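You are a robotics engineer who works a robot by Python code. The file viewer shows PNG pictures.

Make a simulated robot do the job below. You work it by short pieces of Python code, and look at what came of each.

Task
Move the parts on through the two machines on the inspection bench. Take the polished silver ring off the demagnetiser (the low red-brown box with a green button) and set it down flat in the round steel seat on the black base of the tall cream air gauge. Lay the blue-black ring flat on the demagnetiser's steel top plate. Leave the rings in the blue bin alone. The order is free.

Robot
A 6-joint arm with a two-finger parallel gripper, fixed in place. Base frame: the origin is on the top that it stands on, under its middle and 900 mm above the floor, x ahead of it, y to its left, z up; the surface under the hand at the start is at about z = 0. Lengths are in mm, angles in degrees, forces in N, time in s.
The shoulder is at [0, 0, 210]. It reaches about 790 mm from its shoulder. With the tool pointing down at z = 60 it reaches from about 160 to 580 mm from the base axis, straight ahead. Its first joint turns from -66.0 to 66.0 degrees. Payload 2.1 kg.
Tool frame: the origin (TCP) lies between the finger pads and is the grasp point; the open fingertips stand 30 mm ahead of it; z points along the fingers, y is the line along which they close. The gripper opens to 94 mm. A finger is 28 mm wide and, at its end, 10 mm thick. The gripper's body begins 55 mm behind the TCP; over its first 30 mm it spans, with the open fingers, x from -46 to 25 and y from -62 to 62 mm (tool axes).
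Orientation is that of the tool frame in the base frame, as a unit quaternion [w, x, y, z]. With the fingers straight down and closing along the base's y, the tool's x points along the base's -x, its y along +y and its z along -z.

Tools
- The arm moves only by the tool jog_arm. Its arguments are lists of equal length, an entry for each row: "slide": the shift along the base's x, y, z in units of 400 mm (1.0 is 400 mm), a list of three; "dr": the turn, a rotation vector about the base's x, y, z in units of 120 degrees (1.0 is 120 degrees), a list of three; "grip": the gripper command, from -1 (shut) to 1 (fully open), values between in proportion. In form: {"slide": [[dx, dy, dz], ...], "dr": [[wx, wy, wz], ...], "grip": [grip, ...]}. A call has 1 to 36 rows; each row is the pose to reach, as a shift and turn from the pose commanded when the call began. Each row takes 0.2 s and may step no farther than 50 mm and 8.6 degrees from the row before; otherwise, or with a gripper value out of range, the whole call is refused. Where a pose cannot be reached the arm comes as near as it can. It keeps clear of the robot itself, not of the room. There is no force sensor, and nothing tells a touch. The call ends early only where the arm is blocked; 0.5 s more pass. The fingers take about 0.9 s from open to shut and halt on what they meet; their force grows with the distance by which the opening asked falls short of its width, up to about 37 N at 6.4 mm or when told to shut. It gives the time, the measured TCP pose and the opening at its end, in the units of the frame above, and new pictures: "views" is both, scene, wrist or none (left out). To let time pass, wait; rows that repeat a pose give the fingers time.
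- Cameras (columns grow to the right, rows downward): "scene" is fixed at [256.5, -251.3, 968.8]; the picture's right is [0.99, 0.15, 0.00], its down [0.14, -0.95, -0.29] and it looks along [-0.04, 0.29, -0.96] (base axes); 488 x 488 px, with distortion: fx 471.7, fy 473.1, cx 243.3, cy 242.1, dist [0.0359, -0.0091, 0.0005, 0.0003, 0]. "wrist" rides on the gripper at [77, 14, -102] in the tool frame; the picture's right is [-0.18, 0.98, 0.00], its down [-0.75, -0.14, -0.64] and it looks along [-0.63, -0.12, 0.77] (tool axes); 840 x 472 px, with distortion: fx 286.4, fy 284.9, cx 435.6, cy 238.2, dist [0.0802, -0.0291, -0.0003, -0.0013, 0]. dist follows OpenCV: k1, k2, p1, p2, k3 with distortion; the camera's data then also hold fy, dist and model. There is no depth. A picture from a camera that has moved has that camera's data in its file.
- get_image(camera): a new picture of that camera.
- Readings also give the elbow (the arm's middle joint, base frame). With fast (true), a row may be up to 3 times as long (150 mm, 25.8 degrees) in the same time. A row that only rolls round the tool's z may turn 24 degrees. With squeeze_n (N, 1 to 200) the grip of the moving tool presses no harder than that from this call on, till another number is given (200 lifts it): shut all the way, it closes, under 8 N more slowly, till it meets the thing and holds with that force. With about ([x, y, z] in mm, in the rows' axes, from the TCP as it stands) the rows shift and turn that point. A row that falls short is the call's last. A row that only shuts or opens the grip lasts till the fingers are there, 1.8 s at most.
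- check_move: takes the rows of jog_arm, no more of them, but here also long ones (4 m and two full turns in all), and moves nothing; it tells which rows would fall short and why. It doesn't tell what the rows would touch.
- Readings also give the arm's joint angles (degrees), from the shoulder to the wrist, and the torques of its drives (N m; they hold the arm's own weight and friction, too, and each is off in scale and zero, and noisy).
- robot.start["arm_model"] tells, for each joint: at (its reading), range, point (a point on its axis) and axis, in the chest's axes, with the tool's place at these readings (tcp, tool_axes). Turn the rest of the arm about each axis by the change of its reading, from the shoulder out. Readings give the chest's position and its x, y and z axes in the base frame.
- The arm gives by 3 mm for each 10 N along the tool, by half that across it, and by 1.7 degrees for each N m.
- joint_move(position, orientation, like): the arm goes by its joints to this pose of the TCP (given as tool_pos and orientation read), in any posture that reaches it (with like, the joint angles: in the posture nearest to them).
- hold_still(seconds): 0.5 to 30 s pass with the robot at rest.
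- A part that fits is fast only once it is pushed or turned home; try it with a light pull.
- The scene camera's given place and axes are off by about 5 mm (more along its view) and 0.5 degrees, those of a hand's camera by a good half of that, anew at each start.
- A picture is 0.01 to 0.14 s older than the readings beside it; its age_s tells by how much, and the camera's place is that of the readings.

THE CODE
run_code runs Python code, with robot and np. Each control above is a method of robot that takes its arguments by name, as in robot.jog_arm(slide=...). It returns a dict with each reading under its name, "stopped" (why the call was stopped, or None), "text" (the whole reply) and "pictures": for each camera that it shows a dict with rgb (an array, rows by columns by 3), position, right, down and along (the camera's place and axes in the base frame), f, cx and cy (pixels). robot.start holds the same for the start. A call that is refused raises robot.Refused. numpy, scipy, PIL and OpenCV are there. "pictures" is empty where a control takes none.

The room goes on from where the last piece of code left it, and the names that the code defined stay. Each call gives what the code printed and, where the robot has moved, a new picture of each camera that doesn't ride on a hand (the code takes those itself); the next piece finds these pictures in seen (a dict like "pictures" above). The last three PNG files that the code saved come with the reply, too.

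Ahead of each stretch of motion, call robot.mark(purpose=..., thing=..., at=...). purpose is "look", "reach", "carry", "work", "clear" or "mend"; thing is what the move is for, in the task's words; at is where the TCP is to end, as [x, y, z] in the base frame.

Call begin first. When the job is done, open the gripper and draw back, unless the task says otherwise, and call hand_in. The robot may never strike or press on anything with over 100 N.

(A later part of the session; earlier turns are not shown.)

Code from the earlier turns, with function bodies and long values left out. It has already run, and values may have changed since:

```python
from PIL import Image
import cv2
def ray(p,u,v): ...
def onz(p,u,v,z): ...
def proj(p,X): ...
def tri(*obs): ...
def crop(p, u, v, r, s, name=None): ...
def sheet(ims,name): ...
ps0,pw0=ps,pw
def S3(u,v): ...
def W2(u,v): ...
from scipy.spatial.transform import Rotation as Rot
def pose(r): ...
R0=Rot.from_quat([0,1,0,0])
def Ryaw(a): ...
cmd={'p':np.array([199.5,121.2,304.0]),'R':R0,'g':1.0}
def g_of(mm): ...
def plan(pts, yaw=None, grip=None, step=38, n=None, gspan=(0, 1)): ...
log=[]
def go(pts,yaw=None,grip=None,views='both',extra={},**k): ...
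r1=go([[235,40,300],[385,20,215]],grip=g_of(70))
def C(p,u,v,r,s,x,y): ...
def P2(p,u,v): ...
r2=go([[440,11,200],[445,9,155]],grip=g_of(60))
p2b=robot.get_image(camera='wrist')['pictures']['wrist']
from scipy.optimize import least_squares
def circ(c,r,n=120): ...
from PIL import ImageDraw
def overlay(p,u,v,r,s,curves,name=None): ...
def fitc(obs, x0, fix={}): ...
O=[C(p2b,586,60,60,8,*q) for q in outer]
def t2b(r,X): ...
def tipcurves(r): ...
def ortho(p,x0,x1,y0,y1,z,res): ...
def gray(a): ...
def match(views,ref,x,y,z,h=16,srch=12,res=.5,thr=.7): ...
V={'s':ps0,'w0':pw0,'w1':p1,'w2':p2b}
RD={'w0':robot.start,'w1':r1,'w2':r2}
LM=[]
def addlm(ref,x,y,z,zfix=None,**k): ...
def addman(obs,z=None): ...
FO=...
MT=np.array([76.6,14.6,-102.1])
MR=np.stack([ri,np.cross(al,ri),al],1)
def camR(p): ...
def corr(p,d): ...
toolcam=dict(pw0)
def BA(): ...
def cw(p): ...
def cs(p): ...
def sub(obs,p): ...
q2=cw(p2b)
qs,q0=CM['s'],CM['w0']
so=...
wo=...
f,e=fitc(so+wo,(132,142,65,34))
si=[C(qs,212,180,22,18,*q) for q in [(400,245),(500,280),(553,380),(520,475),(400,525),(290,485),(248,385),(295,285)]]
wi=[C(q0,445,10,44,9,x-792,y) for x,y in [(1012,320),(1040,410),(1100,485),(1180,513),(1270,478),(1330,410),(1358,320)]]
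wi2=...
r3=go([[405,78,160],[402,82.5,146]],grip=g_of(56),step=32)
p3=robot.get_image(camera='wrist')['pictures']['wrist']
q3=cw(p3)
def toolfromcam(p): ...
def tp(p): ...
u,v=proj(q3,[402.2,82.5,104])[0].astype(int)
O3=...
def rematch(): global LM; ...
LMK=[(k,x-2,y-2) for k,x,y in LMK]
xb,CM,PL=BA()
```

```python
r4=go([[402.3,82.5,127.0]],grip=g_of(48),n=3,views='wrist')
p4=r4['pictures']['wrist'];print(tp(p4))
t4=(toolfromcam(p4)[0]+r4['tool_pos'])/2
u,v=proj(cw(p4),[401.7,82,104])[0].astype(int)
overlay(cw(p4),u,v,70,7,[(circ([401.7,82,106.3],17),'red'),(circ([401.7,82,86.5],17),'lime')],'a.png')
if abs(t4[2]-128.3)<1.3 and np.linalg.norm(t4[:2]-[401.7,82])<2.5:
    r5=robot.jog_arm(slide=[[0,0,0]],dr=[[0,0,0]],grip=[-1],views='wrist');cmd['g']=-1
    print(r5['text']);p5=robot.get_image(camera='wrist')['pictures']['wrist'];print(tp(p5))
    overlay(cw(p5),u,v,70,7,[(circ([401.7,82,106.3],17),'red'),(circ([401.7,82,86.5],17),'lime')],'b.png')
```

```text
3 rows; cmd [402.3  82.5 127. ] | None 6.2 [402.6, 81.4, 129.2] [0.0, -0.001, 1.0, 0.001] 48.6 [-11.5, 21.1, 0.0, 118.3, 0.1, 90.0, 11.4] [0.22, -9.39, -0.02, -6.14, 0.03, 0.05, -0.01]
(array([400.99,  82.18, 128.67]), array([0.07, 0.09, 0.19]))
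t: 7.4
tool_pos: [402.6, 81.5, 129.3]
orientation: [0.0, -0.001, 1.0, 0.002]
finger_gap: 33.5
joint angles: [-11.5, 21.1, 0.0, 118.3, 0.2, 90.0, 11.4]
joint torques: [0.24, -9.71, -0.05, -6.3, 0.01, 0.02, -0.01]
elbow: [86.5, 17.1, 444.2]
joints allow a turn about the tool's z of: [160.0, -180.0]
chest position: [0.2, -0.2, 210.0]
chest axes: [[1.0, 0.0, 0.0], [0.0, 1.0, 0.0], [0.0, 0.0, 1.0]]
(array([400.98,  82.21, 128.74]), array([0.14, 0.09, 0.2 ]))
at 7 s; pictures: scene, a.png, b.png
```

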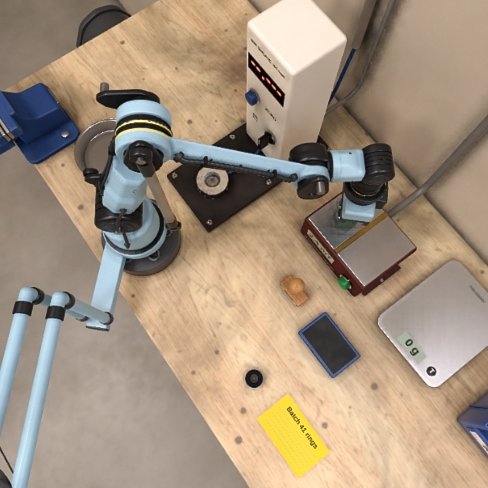

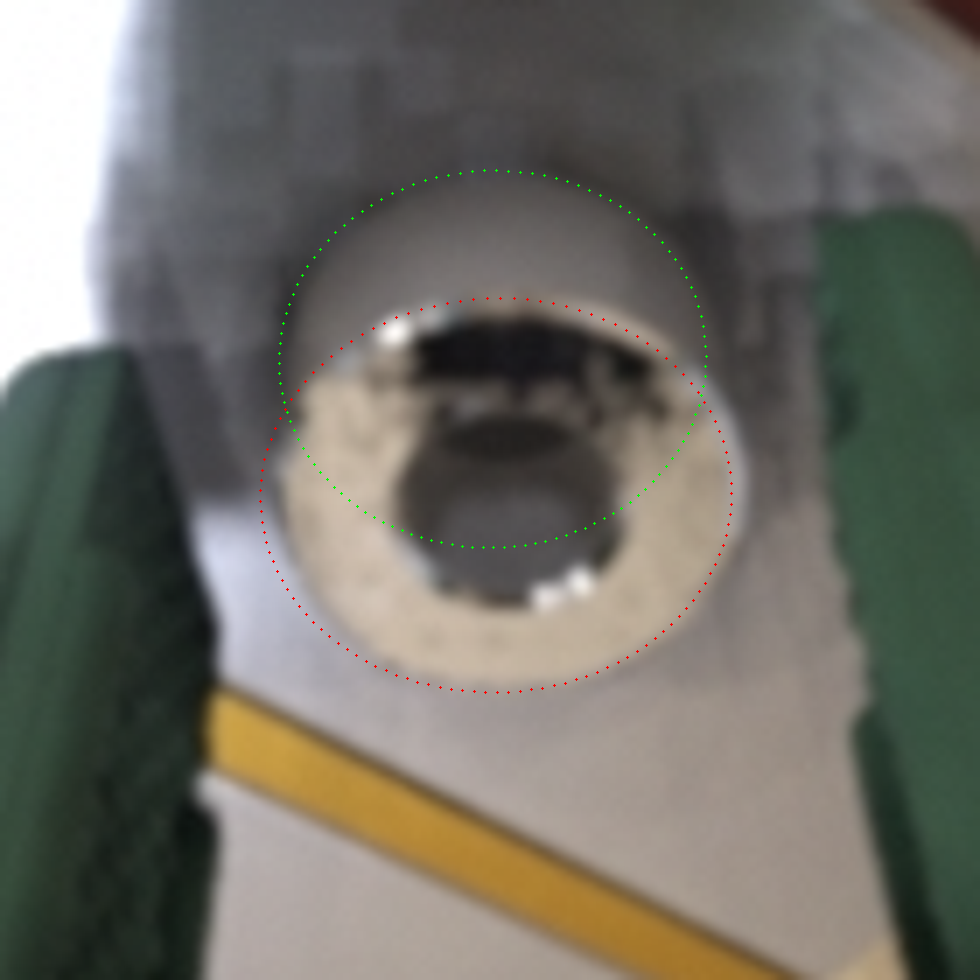

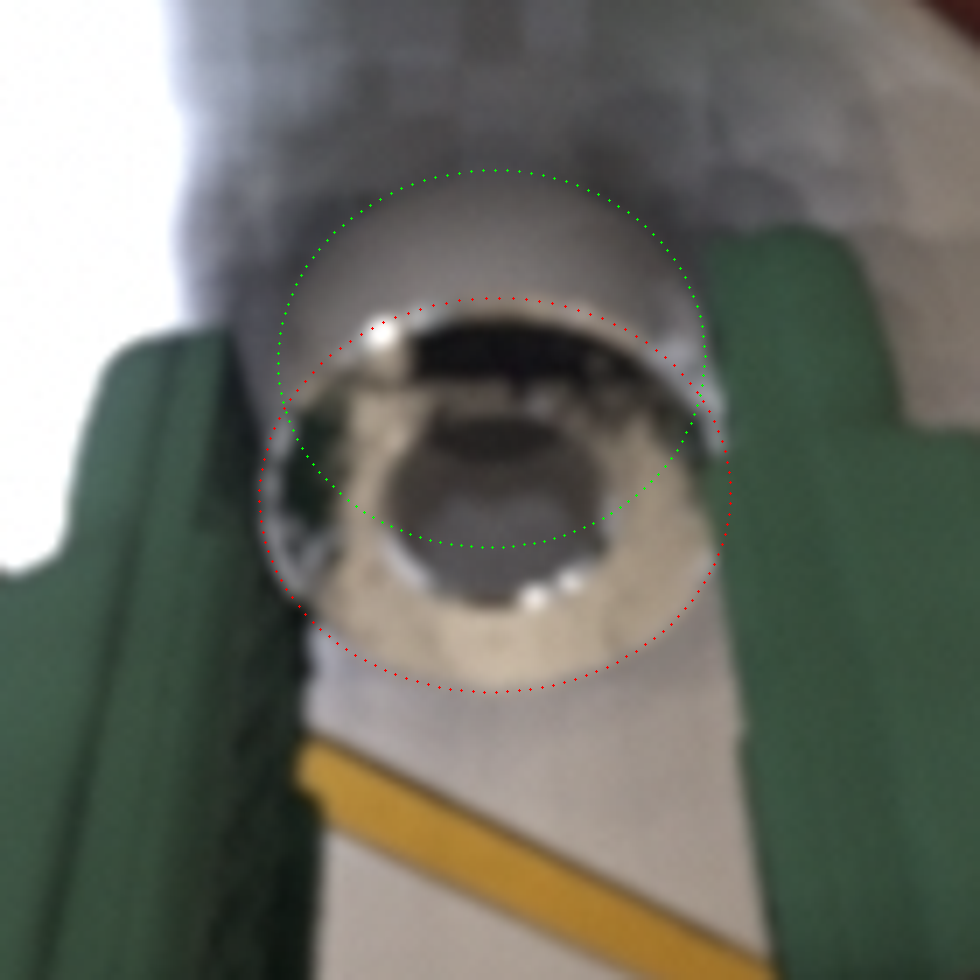

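```python
print('knob',tri((CM['s'],)+S3(785,432)[1:],(CM['w0'],)+W2(1040,228)[1:]))
pts=[[402,82,200],[300,45,185],[185,65,175],[140,122,165]]
rows,_=plan(pts);print((np.array(rows['slide'])*400+cmd['p']).round());print(robot.check_move(**rows)['text'])
robot.mark(purpose='carry',thing='polished silver ring to the air gauge seat',at=[128,139,78])
r6=go(pts)
p6=robot.get_image(camera='wrist')['pictures']['wrist'];q6=cw(p6);print(tp(p6))
Image.fromarray(p6['rgb']).resize((1680,944),Image.LANCZOS).save('w.png')
u,v=proj(q6,[127.6,139,47])[0].astype(int); print(u,v)
overlay(q6,u,v,60,9,[(circ([127.6,139,47],34.3),'red'),(circ([127.6,139,47],18),'lime')],'a.png')
```

```text
knob (array([220.2, 195.1, 119.4]), [2.3, 2.3])
[[400.  82. 143.]
 [387.  78. 162.]
 [362.  72. 175.]
 [331.  68. 180.]
 [296.  66. 181.]
 [260.  68. 180.]
 [226.  74. 177.]
 [195.  84. 174.]
 [170.  96. 170.]
 [151. 110. 167.]
 [140. 122. 165.]]
every row is in reach
11 rows; cmd [140. 122. 165.] | None 10.0 [138.7, 121.8, 165.1] [0.0, -0.001, 1.0, 0.001] 33.5 [-41.2, -40.6, 0.0, 98.7, 0.1, 89.9, 41.1] [0.77, -0.06, -0.06, -6.65, 0.11, 0.01, -0.08]
(array([137.19, 120.95, 164.61]), array([0.21, 0.03, 0.14]))
462 117
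at 10 s; pictures: scene, w.png, a.png
```

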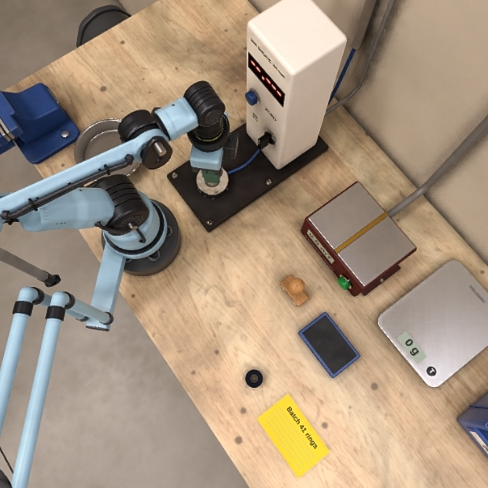

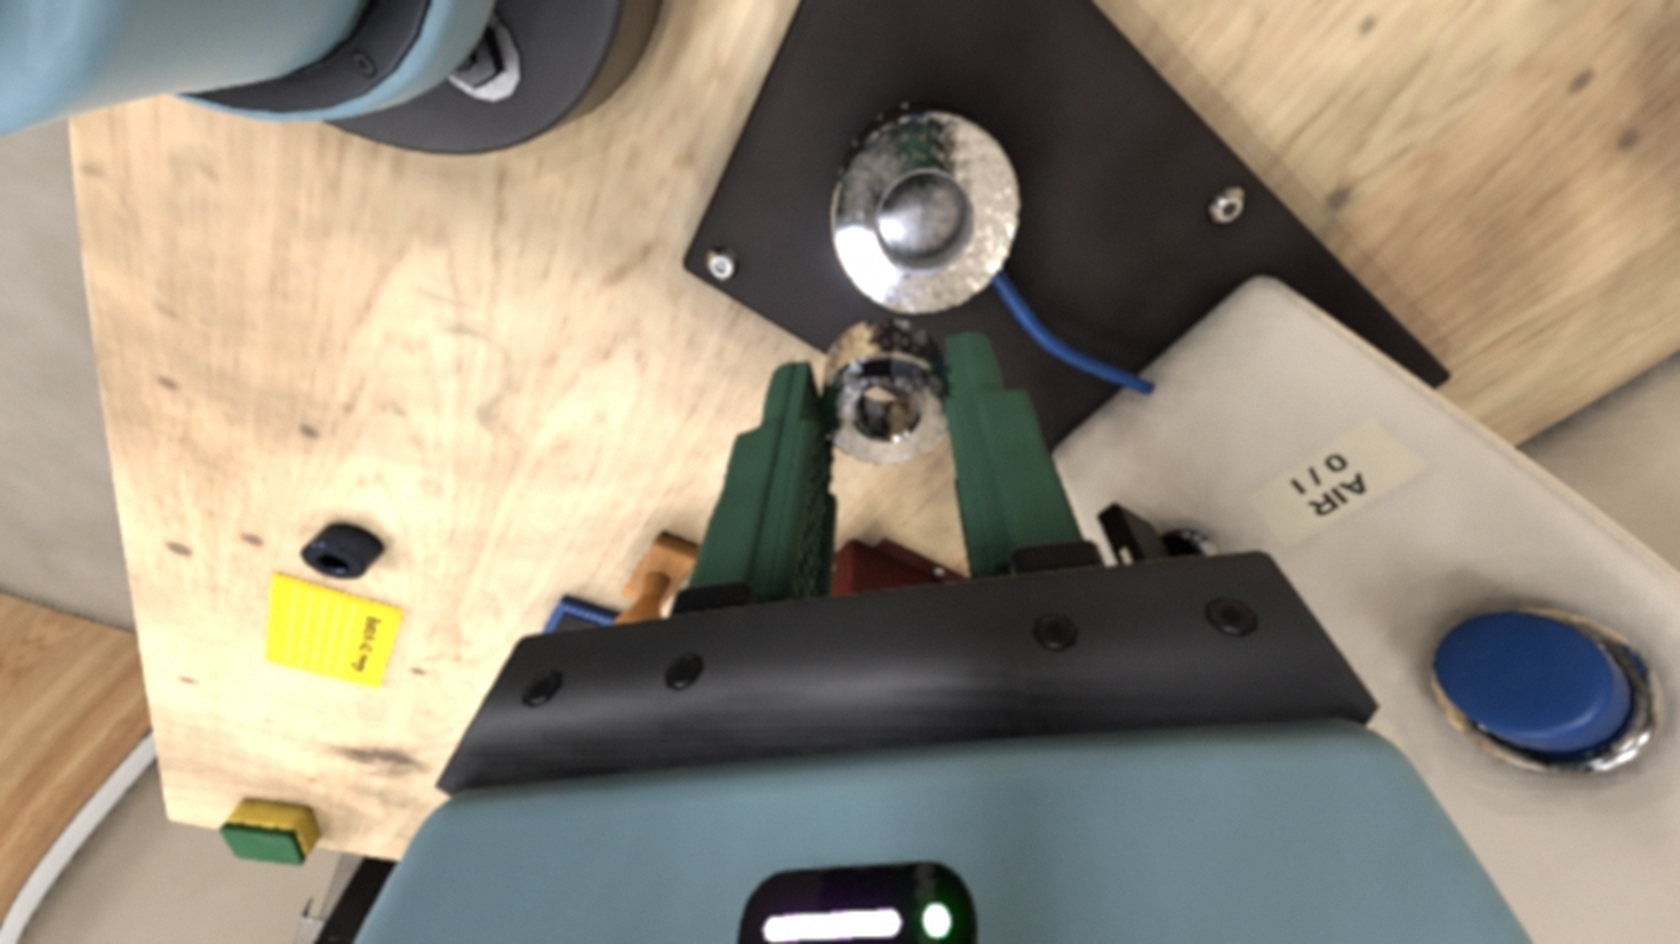

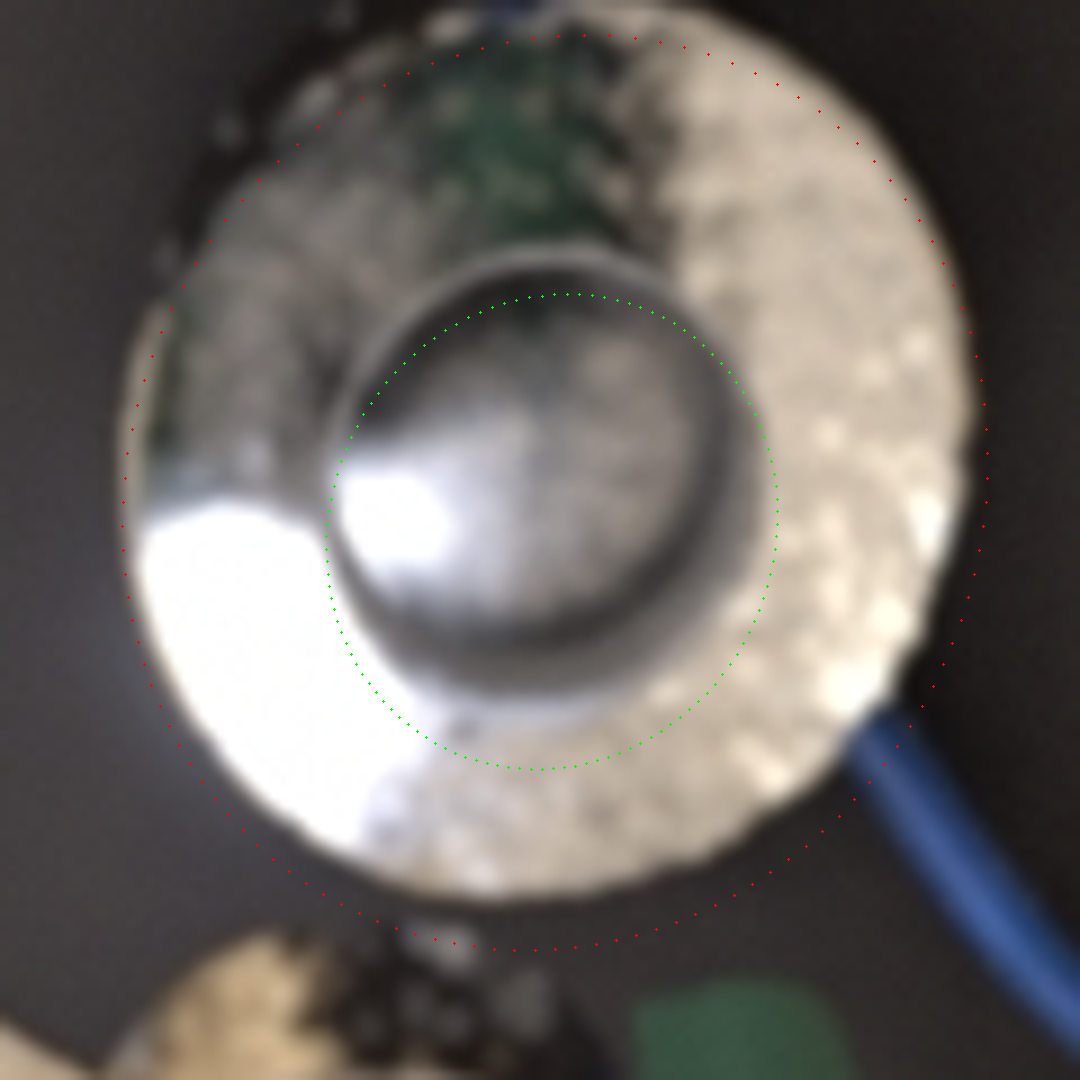

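```python
def avgpic(n=4):
    ps_=[robot.get_image(camera='wrist')['pictures']['wrist'] for _ in range(n)]
    p=dict(ps_[0]);p['rgb']=np.mean([q['rgb'] for q in ps_],0).round().astype(np.uint8);return p
V['w6']=p6
sheet([crop(p6,360,132,15,15),crop(pw0,365,25,15,15),crop(ps0,209,222,10,22)],'a.png')
sheet([crop(p6,613,102,15,15),crop(ps0,174,175,10,22)],'b.png')
O6=[C(q6,462,117,60,9,*q) for q in [(118,480),(130,600),(185,720),(280,820),(400,885),(520,900),(700,858),(810,780),(915,635),(965,480),(968,330),(920,180),(830,75),(720,12),(440,15),(310,85),(150,320)]]
I6=[C(q6,462,117,60,9,*q) for q in [(550,240),(660,268),(745,365),(772,490),(735,600),(640,695),(530,722),(410,680),(335,570),(322,470),(355,365),(440,280)]]
for z in (38,42,46): print(z,fitc(O6,(127,139,z,34),{2:z}),fitc(I6,(127,139,z,18),{2:z}),fitc(sub(wo,CM['w0']),(127,139,z,34),{2:z}),fitc(sub(so,CM['s']),(127,139,z,34),{2:z}))
LMK+=[('w6',x,y) for x,y in [(150,-30),(190,-60),(120,-60),(200,-110),(250,-40),(110,0),(230,10),(260,-305)]]
LM[-5]['obs']['w6']=np.array(P2(p6,721,265)[1:])
rematch();xb,CM,PL=BA();print(PL[-6:].round(1)); print(xb[13:13+30].reshape(-1,6).round(2))
print(fitc(sub(O6,CM['w6'])+sub(wo,CM['w0'])+sub(so,CM['s']),(127,139,45,34)),fitc(sub(O6,CM['w6'])+sub(wo,CM['w0']),(127,139,45,34)),fitc(sub(I6,CM['w6'])+sub(wi,CM['w0']),(127,139,45,18)))
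```

```text
38 (array([126.5 , 138.95,  38.  ,  34.84]), np.float64(0.32)) (array([126.54, 139.27,  38.  ,  18.45]), np.float64(0.16)) (array([127.12, 138.96,  38.  ,  35.18]), np.float64(0.31)) (array([125.88, 142.61,  38.  ,  34.72]), np.float64(0.47))
42 (array([125.27, 138.83,  42.  ,  34.22]), np.float64(0.31)) (array([125.32, 139.15,  42.  ,  18.13]), np.float64(0.15)) (array([127.04, 138.9 ,  42.  ,  34.8 ]), np.float64(0.31)) (array([126.45, 140.89,  42.  ,  34.57]), np.float64(0.47))
46 (array([124.05, 138.72,  46.  ,  33.61]), np.float64(0.31)) (array([124.09, 139.03,  46.  ,  17.8 ]), np.float64(0.15)) (array([126.95, 138.83,  46.  ,  34.41]), np.float64(0.3)) (array([127.02, 139.17,  46.  ,  34.42]), np.float64(0.46))
[['w1', 's', 'w2', 'w3'], ['w1', 's', 'w0', 'w2', 'w3'], ['w1', 'w0', 'w2', 'w3'], ['w1', 's', 'w0', 'w2', 'w6'], ['w1', 'w0', 'w6'], ['w1', 's', 'w0', 'w2', 'w3'], ['w1', 'w0', 'w6'], ['w1', 's', 'w0', 'w6'], ['w0', 's', 'w6'], ['w0', 's'], ['w0', 's', 'w6'], ['w1', 's', 'w2', 'w3'], ['w1', 's', 'w0', 'w2', 'w3', 'w6'], ['w6', 's', 'w0'], ['w6', 's', 'w0'], ['w6', 's', 'w0'], ['w6', 's', 'w0'], ['w6', 's', 'w0'], ['w6', 's'], ['w6', 's', 'w0']]
wrist [-3.18 -3.78  0.05 -0.14 -0.18 -0.29] tool-frame shift [ 3.4  -2.59  2.47] sd [0.46 0.37 0.6  0.12 0.15 0.11] 
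scene [-0.19  5.11  5.86 -0.39 -0.18 -0.02] w 13.36 rms 0.72 finger res [ 0.7 -0.9  0.4 -0.1 -0.3  0.2 -0.7 -0.2  1.1 -1.2 -1.7  0.7]
[[439.8   6.6 107.4]
 [134.3  53.2  22.1]
 [244.7 163.4  18.3]
 [392.1   8.9  88.1]
 [484.1 100.9  85. ]
 [332.5  68.3  86.9]]
[[ 0.12 -0.08 -0.02  0.01  0.06  0.01]
 [ 0.05 -0.1   0.02  0.02  0.04  0.01]
 [-0.06 -0.15 -0.18  0.04 -0.02  0.01]
 [-0.02  0.24 -0.02 -0.05 -0.04 -0.01]
 [-0.08  1.77 -0.03 -0.09 -0.02 -0.04]]
(array([126.48, 138.75,  45.44,  34.23]), np.float64(0.61)) (array([127.05, 138.55,  42.35,  34.43]), np.float64(0.39)) (array([126.98, 138.55,  42.72,  18.24]), np.float64(0.18))
at 10 s; pictures: a.png, b.png
```

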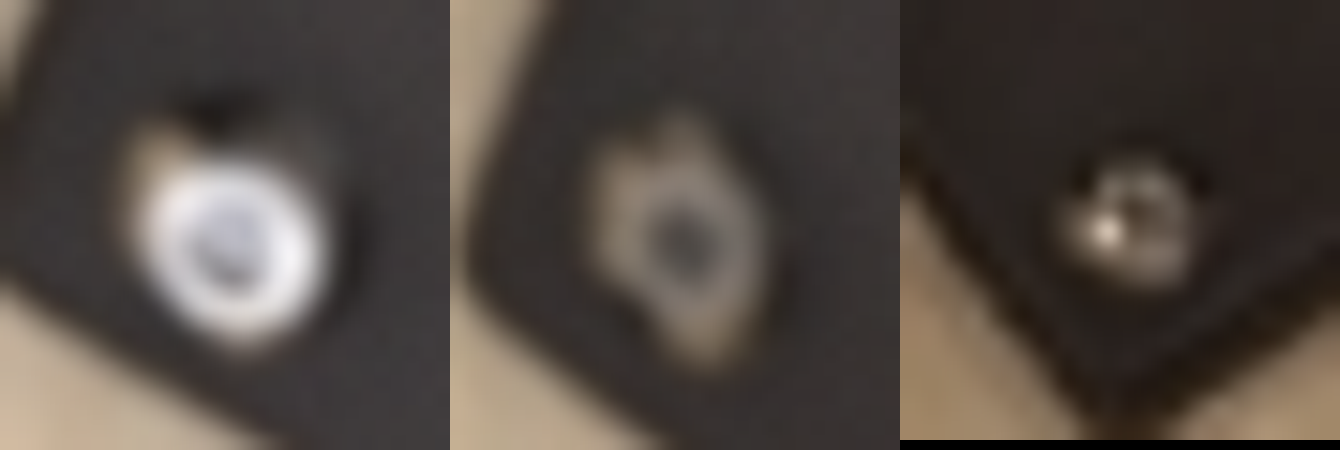

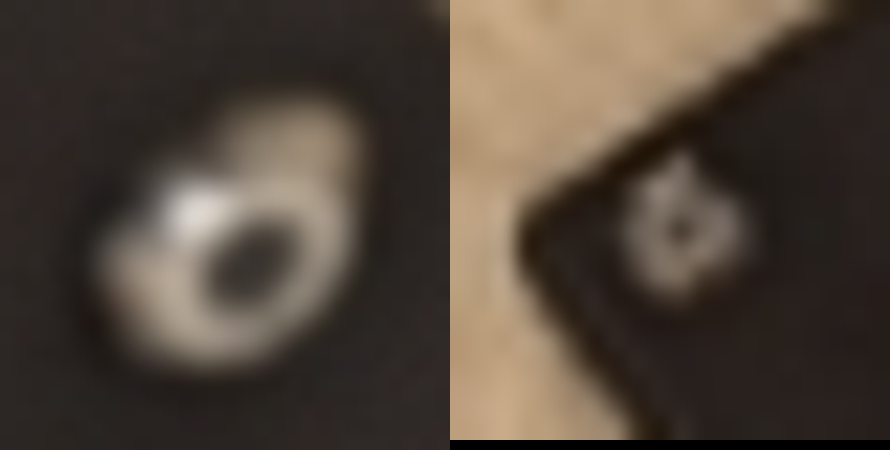

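```python
r7=go([[128,138,150],[127,139,97]],step=30)
p7=avgpic();q7=cw(p7);print(tp(p7))
Image.fromarray(p7['rgb']).resize((1680,944),Image.LANCZOS).save('w.png')
u,v=proj(q7,[127,138.6,50])[0].astype(int); print(u,v)
overlay(q7,u,v,70,8,[(circ([127,138.6,43],34.4),'red'),(circ([127,138.6,43],18.2),'lime')],'a.png')
```

```text
4 rows; cmd [127. 139.  97.] | None 11.2 [126.8, 139.8, 94.9] [0.0, -0.001, 1.0, 0.002] 33.5 [-47.8, -28.9, 0.0, 123.3, 0.1, 89.9, 47.7] [0.18, -1.9, 0.0, -6.55, 0.11, -0.03, 0.0]
(array([125.65, 138.33,  95.07]), array([0.2 , 0.06, 0.21]))
442 185
at 11 s; pictures: scene, w.png, a.png
```

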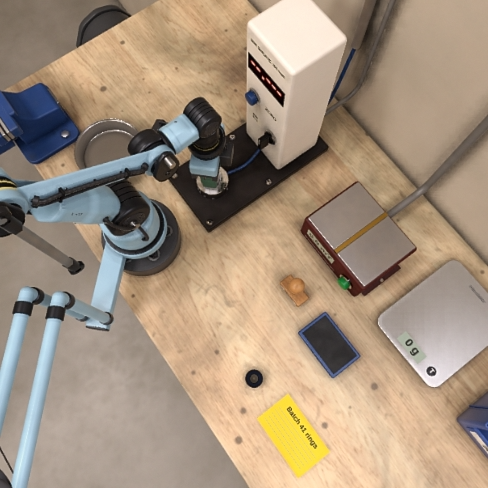

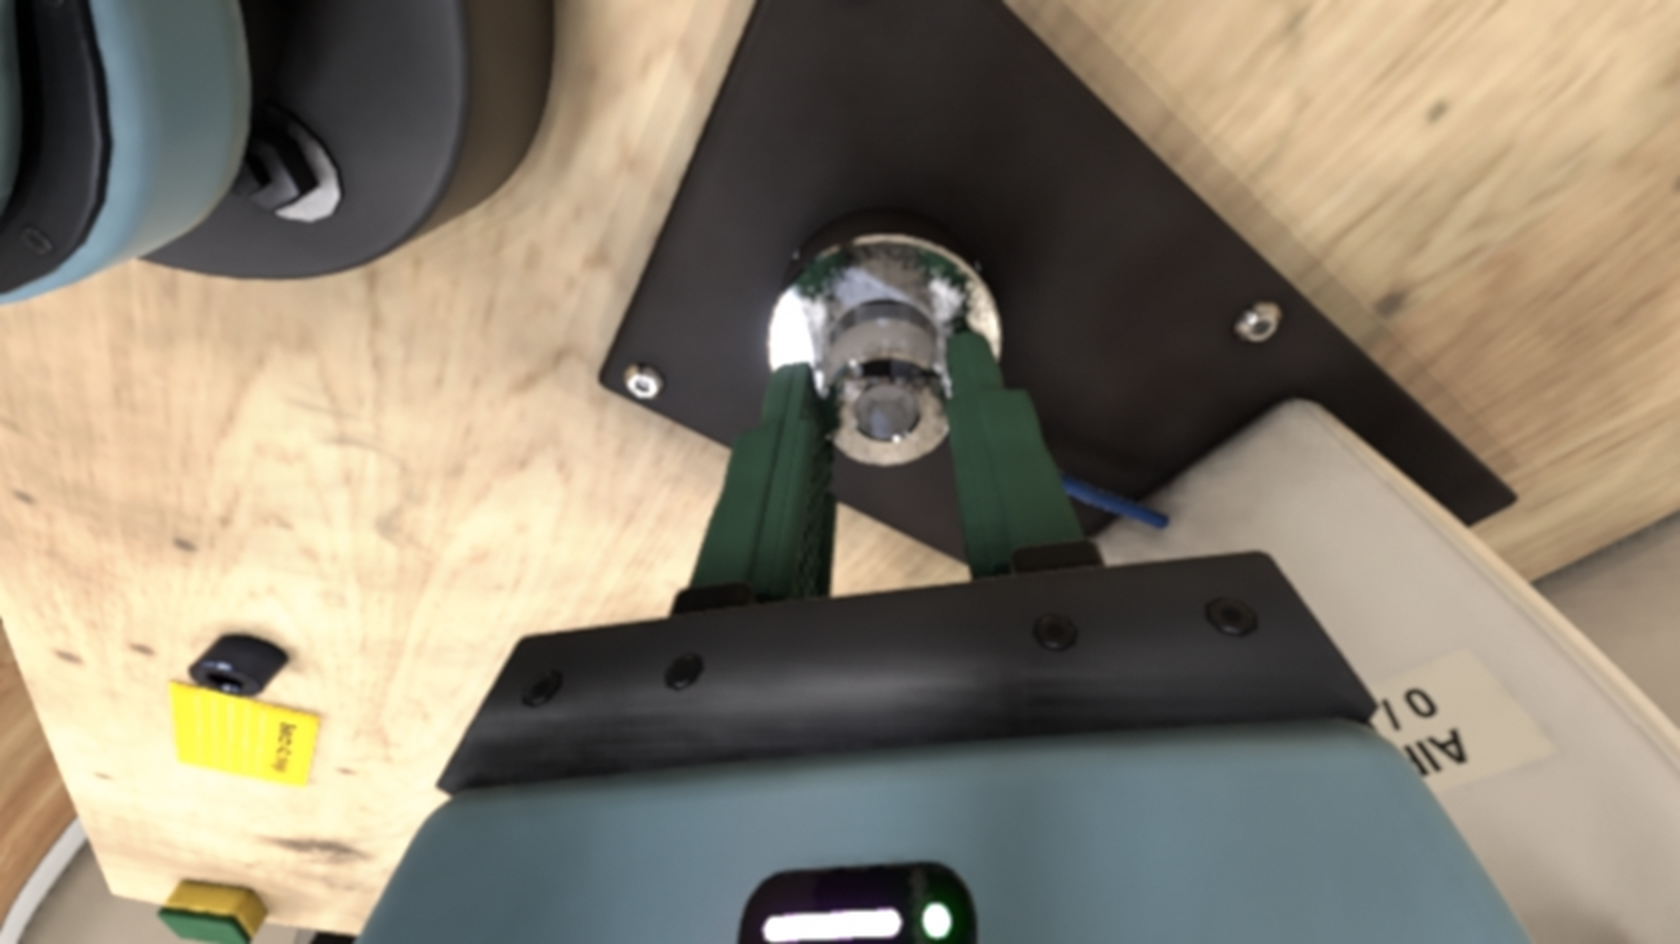

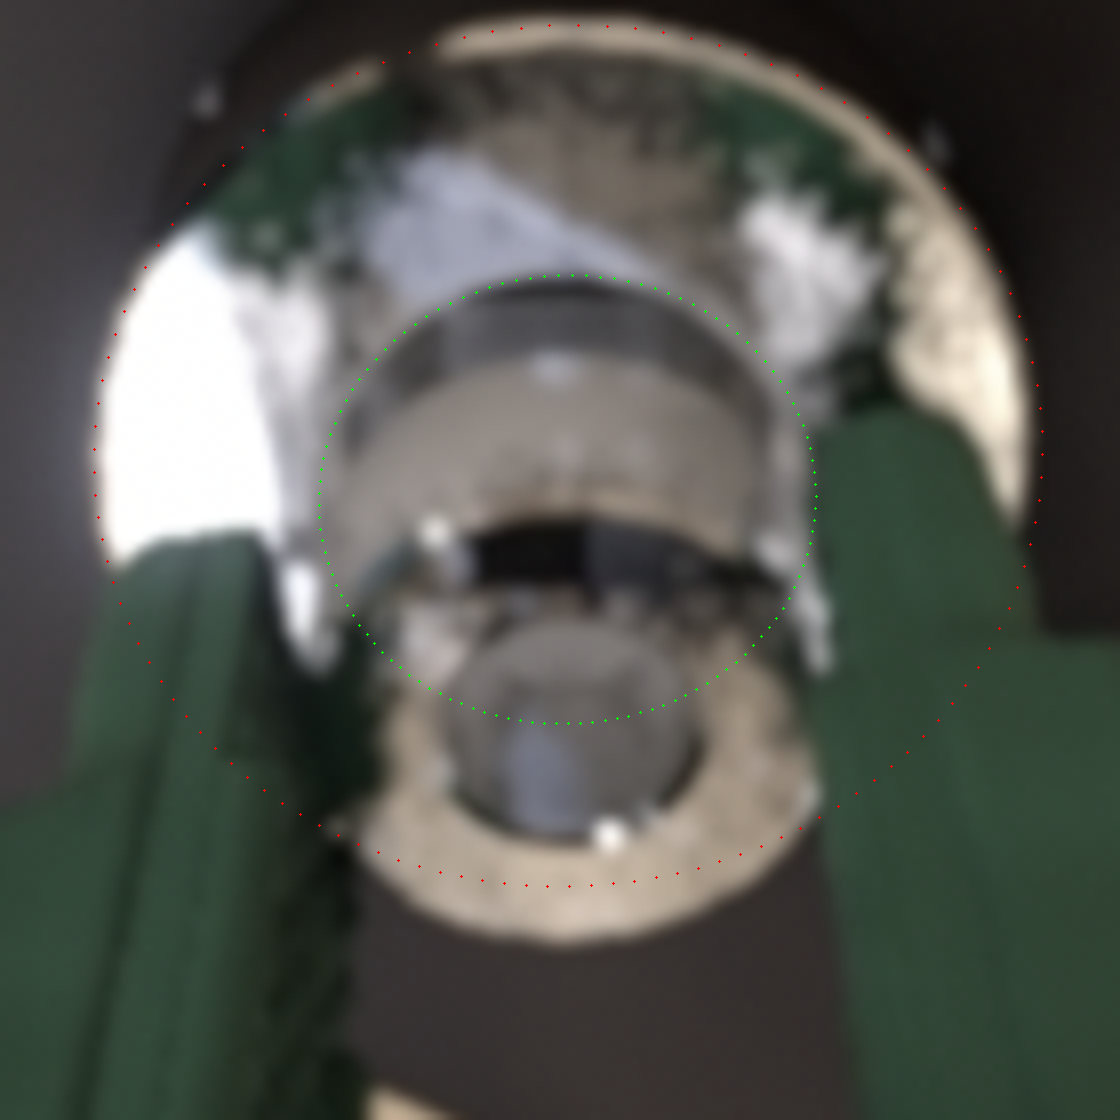

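```python
from scipy.ndimage import map_coordinates,gaussian_filter1d
def edges(p,c,r,angs,w=2.0,sign=-1,minc=12):
    g=p['rgb'].astype(float).mean(2);out=[]
    for a_ in np.radians(angs):
        rr=np.linspace(r-w,r+w,61);X=np.stack([c[0]+rr*np.cos(a_),c[1]+rr*np.sin(a_),np.full(61,c[2])],1);q=proj(p,X)
        if q[:,1].min()<1: continue
        s=map_coordinates(g,[q[:,1],q[:,0]],order=3);d=sign*np.gradient(gaussian_filter1d(s,2));i=d[4:-4].argmax()+4
        if d[i]*15>minc and 5<i<55 and s.max()<245: out.append(tuple(q[i]))
    return out
V['w7']=p7
LMK+=[('w7',x,y) for x,y in [(105,340),(100,395),(60,330),(130,-5),(170,0),(160,-70),(200,40)]]
LM[-5]['obs'].update(w6=np.array(C(p6,360,132,15,15,232,248)[1:]),w0=np.array(C(pw0,365,25,15,15,234,240)[1:]),s=np.array(C(ps0,209,222,10,22,238,208)[1:]),w7=np.array(P2(p7,644,383)[1:]))
LM.insert(len(LM)-6,dict(X=np.array([42.,150,21]),obs=dict(w6=np.array(C(p6,613,102,15,15,250,265)[1:]),s=np.array(C(ps0,174,175,10,22,232,228)[1:])),z=None,s=1.0))
print(tri((cw(p6),*C(p6,613,102,15,15,250,265)[1:]),(cw(p7),*P2(p7,1262,324)[1:])), onz(cs(ps0),174,175,21))
sheet([crop(p7,322,191,15,15),crop(p7,629,161,15,15)],'b.png')
E6=edges(cw(p6),[125.2,138.8,42],34.3,range(0,360,5))
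E7=edges(q7,[126.6,138.4,43],34.4,range(85,280,4))
def dots(p,u,v,r,s,E):
    im=crop(p,u,v,r,s);d=ImageDraw.Draw(im)
    for x,y in (np.array(E)-[u-r,v-r]+.5)*s-.5:d.ellipse([x-2,y-2,x+2,y+2],fill='red')
    return im
sheet([dots(p6,462,105,60,6,E6),dots(p7,442,170,70,6,E7)],'a.png')
```

```text
(array([149.3, 256. ,  20.3]), [0.2, 0.2]) [ 40.51015671 147.0594915   21.        ]
at 11 s; pictures: b.png, a.png
```

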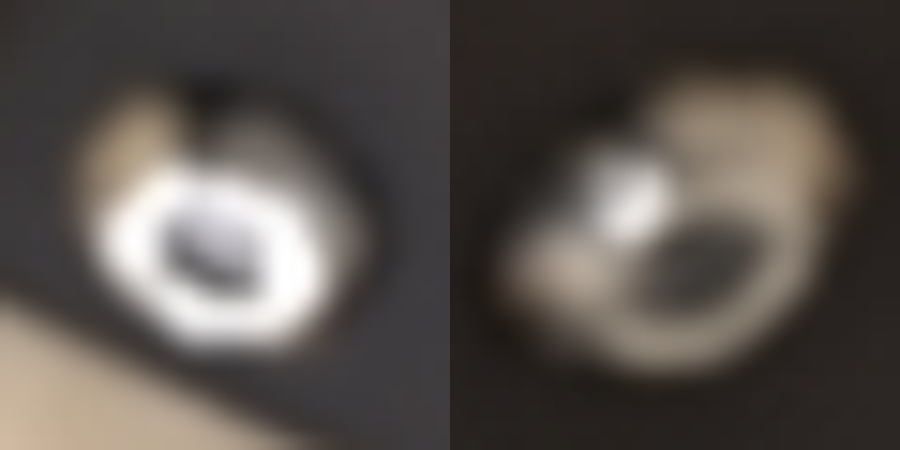

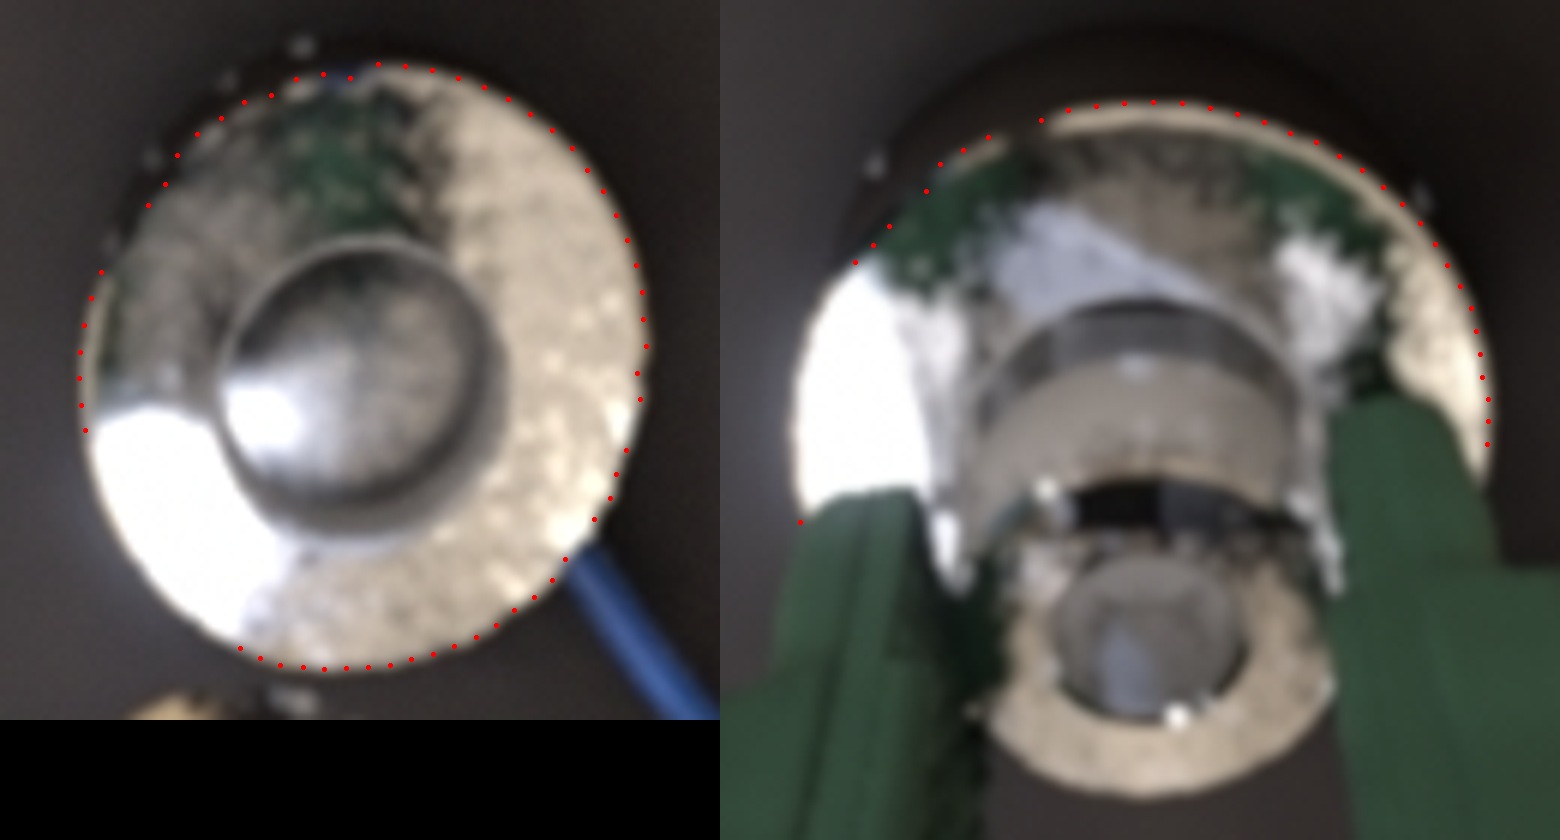

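```python
LM[-7]=dict(X=np.array([149.3,256,20.3]),obs=dict(w6=np.array(C(p6,613,102,15,15,250,265)[1:]),w7=np.array(C(p7,629,161,15,15,248,268)[1:])),z=None,s=.5)
LM[-5]['obs']['w7']=np.array(C(p7,322,191,15,15,213,250)[1:]);LM[-5]['s']=.5
RD.update(w3=r3,w6=r6,w7=r7)
def BA(circles=()):
    wk=[k for k in V if k!='s'];nW=len(wk);nL=len(LM)
    # prior per view: mean of the camera's pose and the TCP reading
    pri=np.concatenate([np.r_[camR(V[k]).T@(np.array(RD[k]['tool_pos'])-toolfromcam(V[k])[0])/2,0,0,0] for k in wk])
    x0=np.r_[xb[:13],pri,np.concatenate([l['X'] for l in LM]),np.concatenate([c_[0] for c_ in circles]) if circles else []]
    def cams(x):
        d={'s':corr(V['s'],x[6:12])}
        for i,k in enumerate(wk): d[k]=corr(corr(V[k],x[13+6*i:19+6*i]),x[:6])
        return d
    o=13+6*nW
    def nrm(p,E):
        K=np.array([[p['f'],0,p['cx']],[0,p['fy'],p['cy']],[0,0,1]])
        n=cv2.undistortPointsIter(np.array(E,float)[:,None],K,np.array(p['dist'],float),None,None,(3,100,1e-9))[:,0];return np.c_[n,np.ones(len(n))]
    NN=[{k:nrm(V[k],E) for k,E in c_[1].items()} for c_ in circles]
    def res(x):
        cm=cams(x);r=[x[:3]/3,x[3:6]/.3,x[6:9]/6,x[9:12]/.5,[(x[12]-13)/1.5],(x[13:o]-pri)/np.tile([.6]*3+[.08]*3,nW)]
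        P=x[o:o+3*nL].reshape(-1,3)
        for k in cm:
            ii=[i for i,l in enumerate(LM) if k in l['obs']]
            if ii: r.append(((proj(cm[k],P[ii])-np.array([LM[i]['obs'][k] for i in ii]))/np.array([LM[i].get('s',.4) for i in ii])[:,None]).ravel())
        r.append([(P[i,2]-l['z'])/.3 for i,l in enumerate(LM) if l['z'] is not None])
        for j,N in enumerate(NN):
            f=x[o+3*nL+4*j:][:4]
            for k,n in N.items():
                d=n@camR(cm[k]).T;X=cm[k]['position']+d*((f[2]-cm[k]['position'][2])/d[:,2])[:,None]
                r.append((np.linalg.norm(X[:,:2]-f[:2],axis=1)-f[3])/(1.2 if k=='s' else .6 if k=='w0' else .4))
        tc=corr(toolcam,x[:6])
        for g,sy,sx,o_ in FO: r.append((proj(tc,[sx*x[12],sy*g/2,30])[0]-o_[1:])/.7)
        return np.concatenate(r)
    s=least_squares(res,x0,loss='soft_l1');x=s.x
    sd=np.sqrt(np.diag(np.linalg.inv(s.jac.T@s.jac)))
    print('wrist',x[:6].round(2),'tool-frame shift',(MR@x[:3]).round(2),'sd',sd[:6].round(2),'\nscene',x[6:12].round(2),'w',x[12].round(2),'rms',np.sqrt(np.mean(s.fun**2)).round(2))
    print('circles',x[o+3*nL:].round(2),sd[o+3*nL:].round(2));print(x[13:o].reshape(-1,6).round(2))
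    return x,cams(x),x[o:o+3*nL].reshape(-1,3)
E7b=E7+[C(p7,442,185,70,8,*q)[1:] for q in [(96,440),(103,370),(125,295),(98,510)]]
rematch()
circles=[([127,138.6,43,34.3],{'w6':E6,'w7':E7b,'w0':[o[1:] for o in wo],'s':[o[1:] for o in so]})]
xb,CM,PL=BA(circles);print(PL[-7:].round(1))
seat=xb[-4:].copy()
# held ring in the corrected w7 camera
c7=CM['w7']
t7=c7['position']-camR(c7)@camR(corr(toolcam,xb[:6])).T@corr(toolcam,xb[:6])['position'];print('tcp',t7.round(2))
Rt=[C(c7,442,185,70,8,*q) for q in [(365,855),(420,905),(490,933),(570,942),(660,928),(750,885),(815,815),(800,600),(720,530),(640,495),(570,488),(500,500)]]
print('ring top edge',fitc(Rt,(127,139,72,17),{3:17}),fitc(Rt,(127,139,72,17),{2:t7[2]-22.6}))
Rb=[C(c7,442,185,70,8,*q) for q in [(345,490),(400,412),(470,370),(560,350),(650,362),(720,400),(765,450)]]
print('ring bottom edge',fitc(Rb,(127,139,54,17),{2:t7[2]-40.7,3:17}))
```

```text
[['w1', 's', 'w2', 'w3'], ['w1', 's', 'w0', 'w2', 'w3', 'w6', 'w7'], ['w1', 'w0', 'w2', 'w3', 'w7'], ['w1', 's', 'w0', 'w2', 'w6', 'w7'], ['w1', 'w0', 'w6'], ['w1', 's', 'w0', 'w2', 'w3', 'w6', 'w7'], ['w1', 'w0', 'w6', 'w7'], ['w1', 's', 'w0', 'w6', 'w7'], ['w0', 's', 'w6', 'w7'], ['w0', 's', 'w7'], ['w0', 's', 'w6', 'w7'], ['w1', 's', 'w2', 'w3'], ['w1', 's', 'w0', 'w2', 'w3', 'w6', 'w7'], ['w6', 's', 'w0', 'w7'], ['w6', 's', 'w0', 'w7'], ['w6', 's', 'w0', 'w7'], ['w6', 's', 'w0', 'w7'], ['w6', 's', 'w0', 'w7'], ['w6', 's', 'w7'], ['w6', 's', 'w0', 'w1', 'w7'], ['w7', 's', 'w0', 'w6'], ['w7', 's', 'w0', 'w6'], ['w7', 's', 'w0', 'w6'], ['w7', 'w6']]
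wrist [-3.41 -3.56 -0.17 -0.07 -0.13 -0.14] tool-frame shift [ 3.42 -2.83  2.16] sd [0.44 0.33 0.69 0.1  0.13 0.11] 
scene [-0.74  1.09 11.04 -0.63 -0.13  0.04] w 13.35 rms 0.84
circles [127.66 138.9   44.12  33.96] [0.76 0.48 0.73 0.14]
[[-0.06 -0.18  0.73 -0.07  0.06 -0.02]
 [ 0.08  0.05 -0.05  0.04  0.04  0.01]
 [-0.05 -0.2  -0.5   0.03 -0.01  0.  ]
 [ 0.33  0.9  -0.25  0.   -0.07  0.01]
 [ 0.46  3.12  0.09 -0.04 -0.02 -0.03]
 [ 0.87  2.09 -0.49 -0.02 -0.    0.02]]
[[151.9 256.3  22.7]
 [439.    6.8 108.3]
 [135.   54.1  24.1]
 [245.5 163.4  17. ]
 [391.8   9.2  88.7]
 [481.9  99.7  88.4]
 [332.6  68.7  87. ]]
tcp [127.1  138.93  96.82]
ring top edge (array([127.61, 139.19,  74.8 ,  17.  ]), np.float64(0.18)) (array([127.99, 139.14,  74.22,  17.08]), np.float64(0.18))
ring bottom edge (array([127.53, 139.05,  56.12,  17.  ]), np.float64(0.22))
at 11 s; pictures: none, as the robot has not moved
```

```python
r8=go([cmd['p']+[0,-0.1,-9]],n=2,views='none')
p8=avgpic();print(tp(p8))
V['w8']=p8;RD['w8']=r8
def track(ref,new,uv,h=9):
    g0=ref['rgb'].astype('f4').mean(2);g1=new['rgb'].astype('f4').mean(2)
    return g0,g1
def refine(pn,X):
    return proj(pn,X)[0]
# pose of the new view from bench marks seen in the last one
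def relpose(cref,pnew,pts):
    guess=cw(pnew);obs=[]
    for x,y,z,h in pts:
        o=match({'a':cref,'b':guess},'a',x,y,z,h=h,srch=6,res=.25 if h<12 else .5,thr=.75)
        if 'b' in o: obs.append(([x,y,z],o['b']))
    X=np.array([o[0] for o in obs]);U=np.array([o[1] for o in obs])
    s=least_squares(lambda d:np.r_[((proj(corr(guess,d),X)-U)/.2).ravel(),d[:3]/2,d[3:]/.15],np.zeros(6),loss='soft_l1')
    print(len(obs),'marks, rms',np.sqrt(np.mean(s.fun**2)).round(2));return corr(guess,s.x)
def tcpof(c_):
    tc=corr(toolcam,xb[:6]);R=camR(c_)@camR(tc).T;return c_['position']-R@tc['position'],(Rot.from_matrix(R)*R0.inv()).as_rotvec(degrees=True)
PTS=[(x,y,0,16) for x,y in [(105,340),(100,395),(60,330),(130,-5),(170,0),(160,-70),(200,20),(150,-30),(190,-60),(200,-110),(193,-205),(343,-264),(135,320),(70,280),(105,15),(100,310)]]+[(151.9,256.3,21,8),(135,54.1,22,8)]
c8=relpose(c7,p8,PTS);t8,a8=tcpof(c8);print(t8.round(2),a8.round(2),tcpof(c7)[1].round(2),'moved',(t8-t7).round(2))
E8=edges(c8,seat[:3],seat[3],range(85,280,4));print(fitc([(c8,*e) for e in E8],seat,{2:seat[2],3:seat[3]}))
ring_off=np.array([127.6,139.1,55.1])-t7
overlay(c8,442,195,70,8,[(circ(seat[:3],seat[3]),'red'),(circ(seat[:3]+[0,0,1],18.2),'lime'),(circ(t8+ring_off+[0,0,1],17),'cyan'),(circ(t8+ring_off+[0,0,19.3],17),'cyan')],'a.png')
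crop(p8,442,195,70,8,'b.png')
```

```text
2 rows; cmd [127.  138.9  88. ] | None 12.0 [126.2, 140.6, 87.9] [0.0, -0.001, 1.0, 0.002] 33.5 [-47.9, -26.1, 0.0, 127.2, 0.1, 89.9, 47.7] [0.5, -1.39, -0.03, -5.8, 0.08, -0.04, -0.05]
(array([126.63, 139.9 ,  86.41]), array([0.17, 0.11, 0.14]))
14 marks, rms 1.07
[127.9  139.95  88.85] [0.15 0.1  0.18] [0.2  0.04 0.2 ] moved [ 0.8   1.02 -7.97]
(array([127.88, 138.99,  44.12,  33.96]), np.float64(0.37))
at 12 s; pictures: scene, a.png, b.png
```

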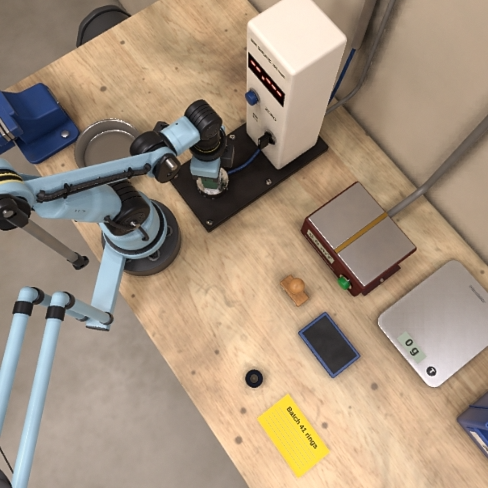

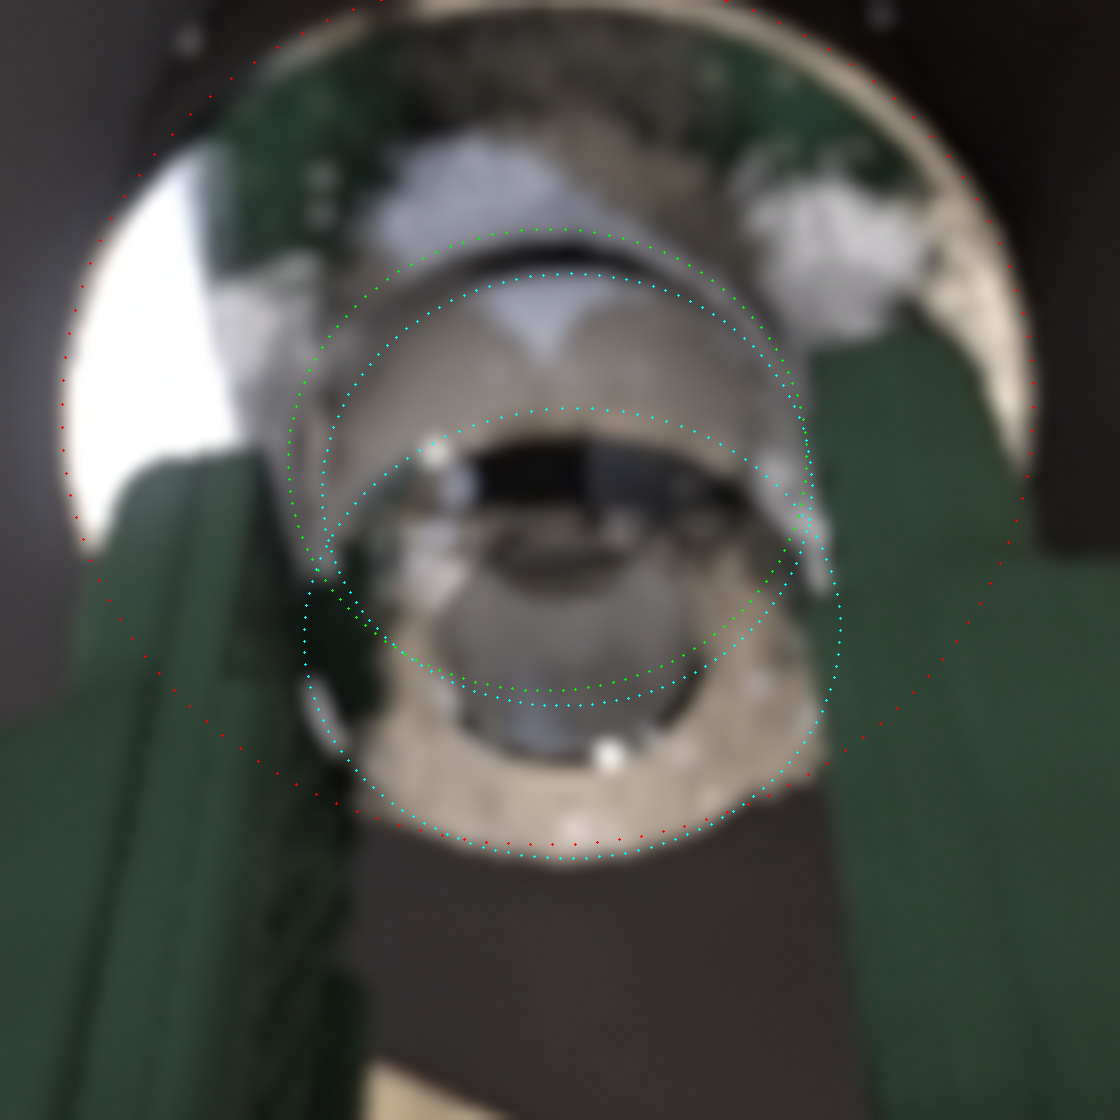

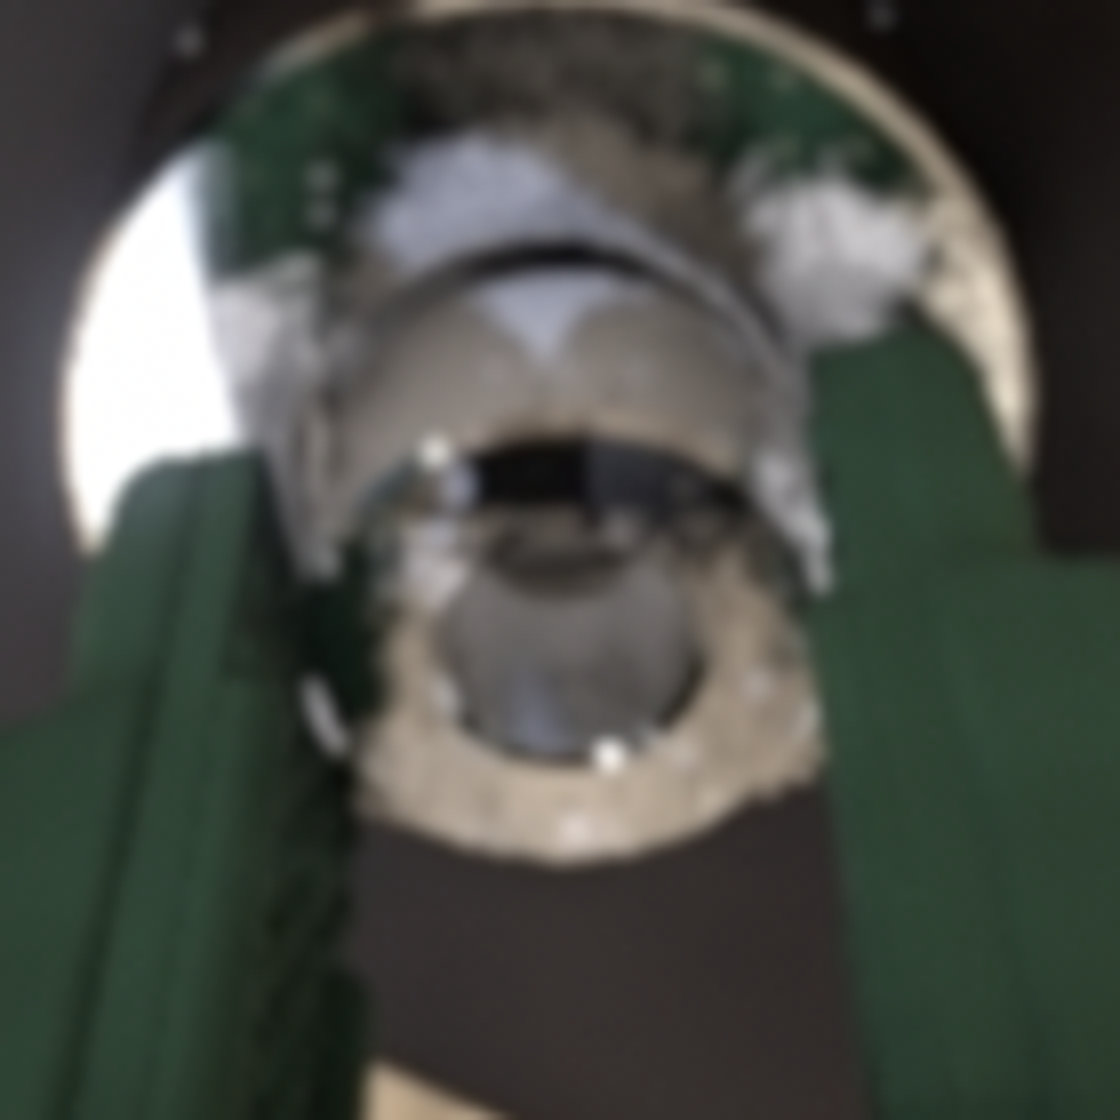

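```python
def rowsgo(D,grip=None,views='none'):
    D=np.array(D,float);g=[cmd['g']]*len(D) if grip is None else grip
    r=robot.jog_arm(slide=(D/400).tolist(),dr=[[0,0,0]]*len(D),grip=g,views=views)
    cmd['p']=cmd['p']+D[-1];cmd['g']=g[-1];log.append(r)
    print('cmd',cmd['p'].round(1),'|',r['stopped'],r['t'],r['tool_pos'],r['orientation'],r['finger_gap'],r['joint angles'],r['joint torques']);return r
r9=rowsgo([[-.6,-1.1,-1],[-.7,-1.2,-4],[-.7,-1.2,-7.5]])
p9=avgpic();print(tp(p9))
c9=relpose(c8,p9,PTS);t9,a9=tcpof(c9);print(t9.round(2),a9.round(2),'moved',(t9-t8).round(2))
sheet([overlay(c9,442,195,70,6,[(circ(seat[:3],seat[3]),'red'),(circ(seat[:3]+[0,0,1],18.2),'lime'),(circ(t9+ring_off+[0,0,19.3],17),'cyan')]),crop(p9,442,195,70,6)],'a.png')
```

```text
cmd [126.3 137.7  80.5] | None 12.9 [127.1, 139.9, 80.9] [0.0, -0.001, 1.0, 0.005] 33.5 [-47.5, -24.5, 0.0, 130.1, 0.3, 89.7, 47.3] [1.16, -1.7, -0.04, -5.31, -0.31, 0.45, -0.03]
(array([127.02, 138.19,  81.09]), array([ 0.48, -0.  ,  0.03]))
15 marks, rms 14.34
[127.56 138.61  81.77] [0.45 0.08 0.19] moved [-0.34 -1.34 -7.08]
at 13 s; pictures: scene, a.png
```

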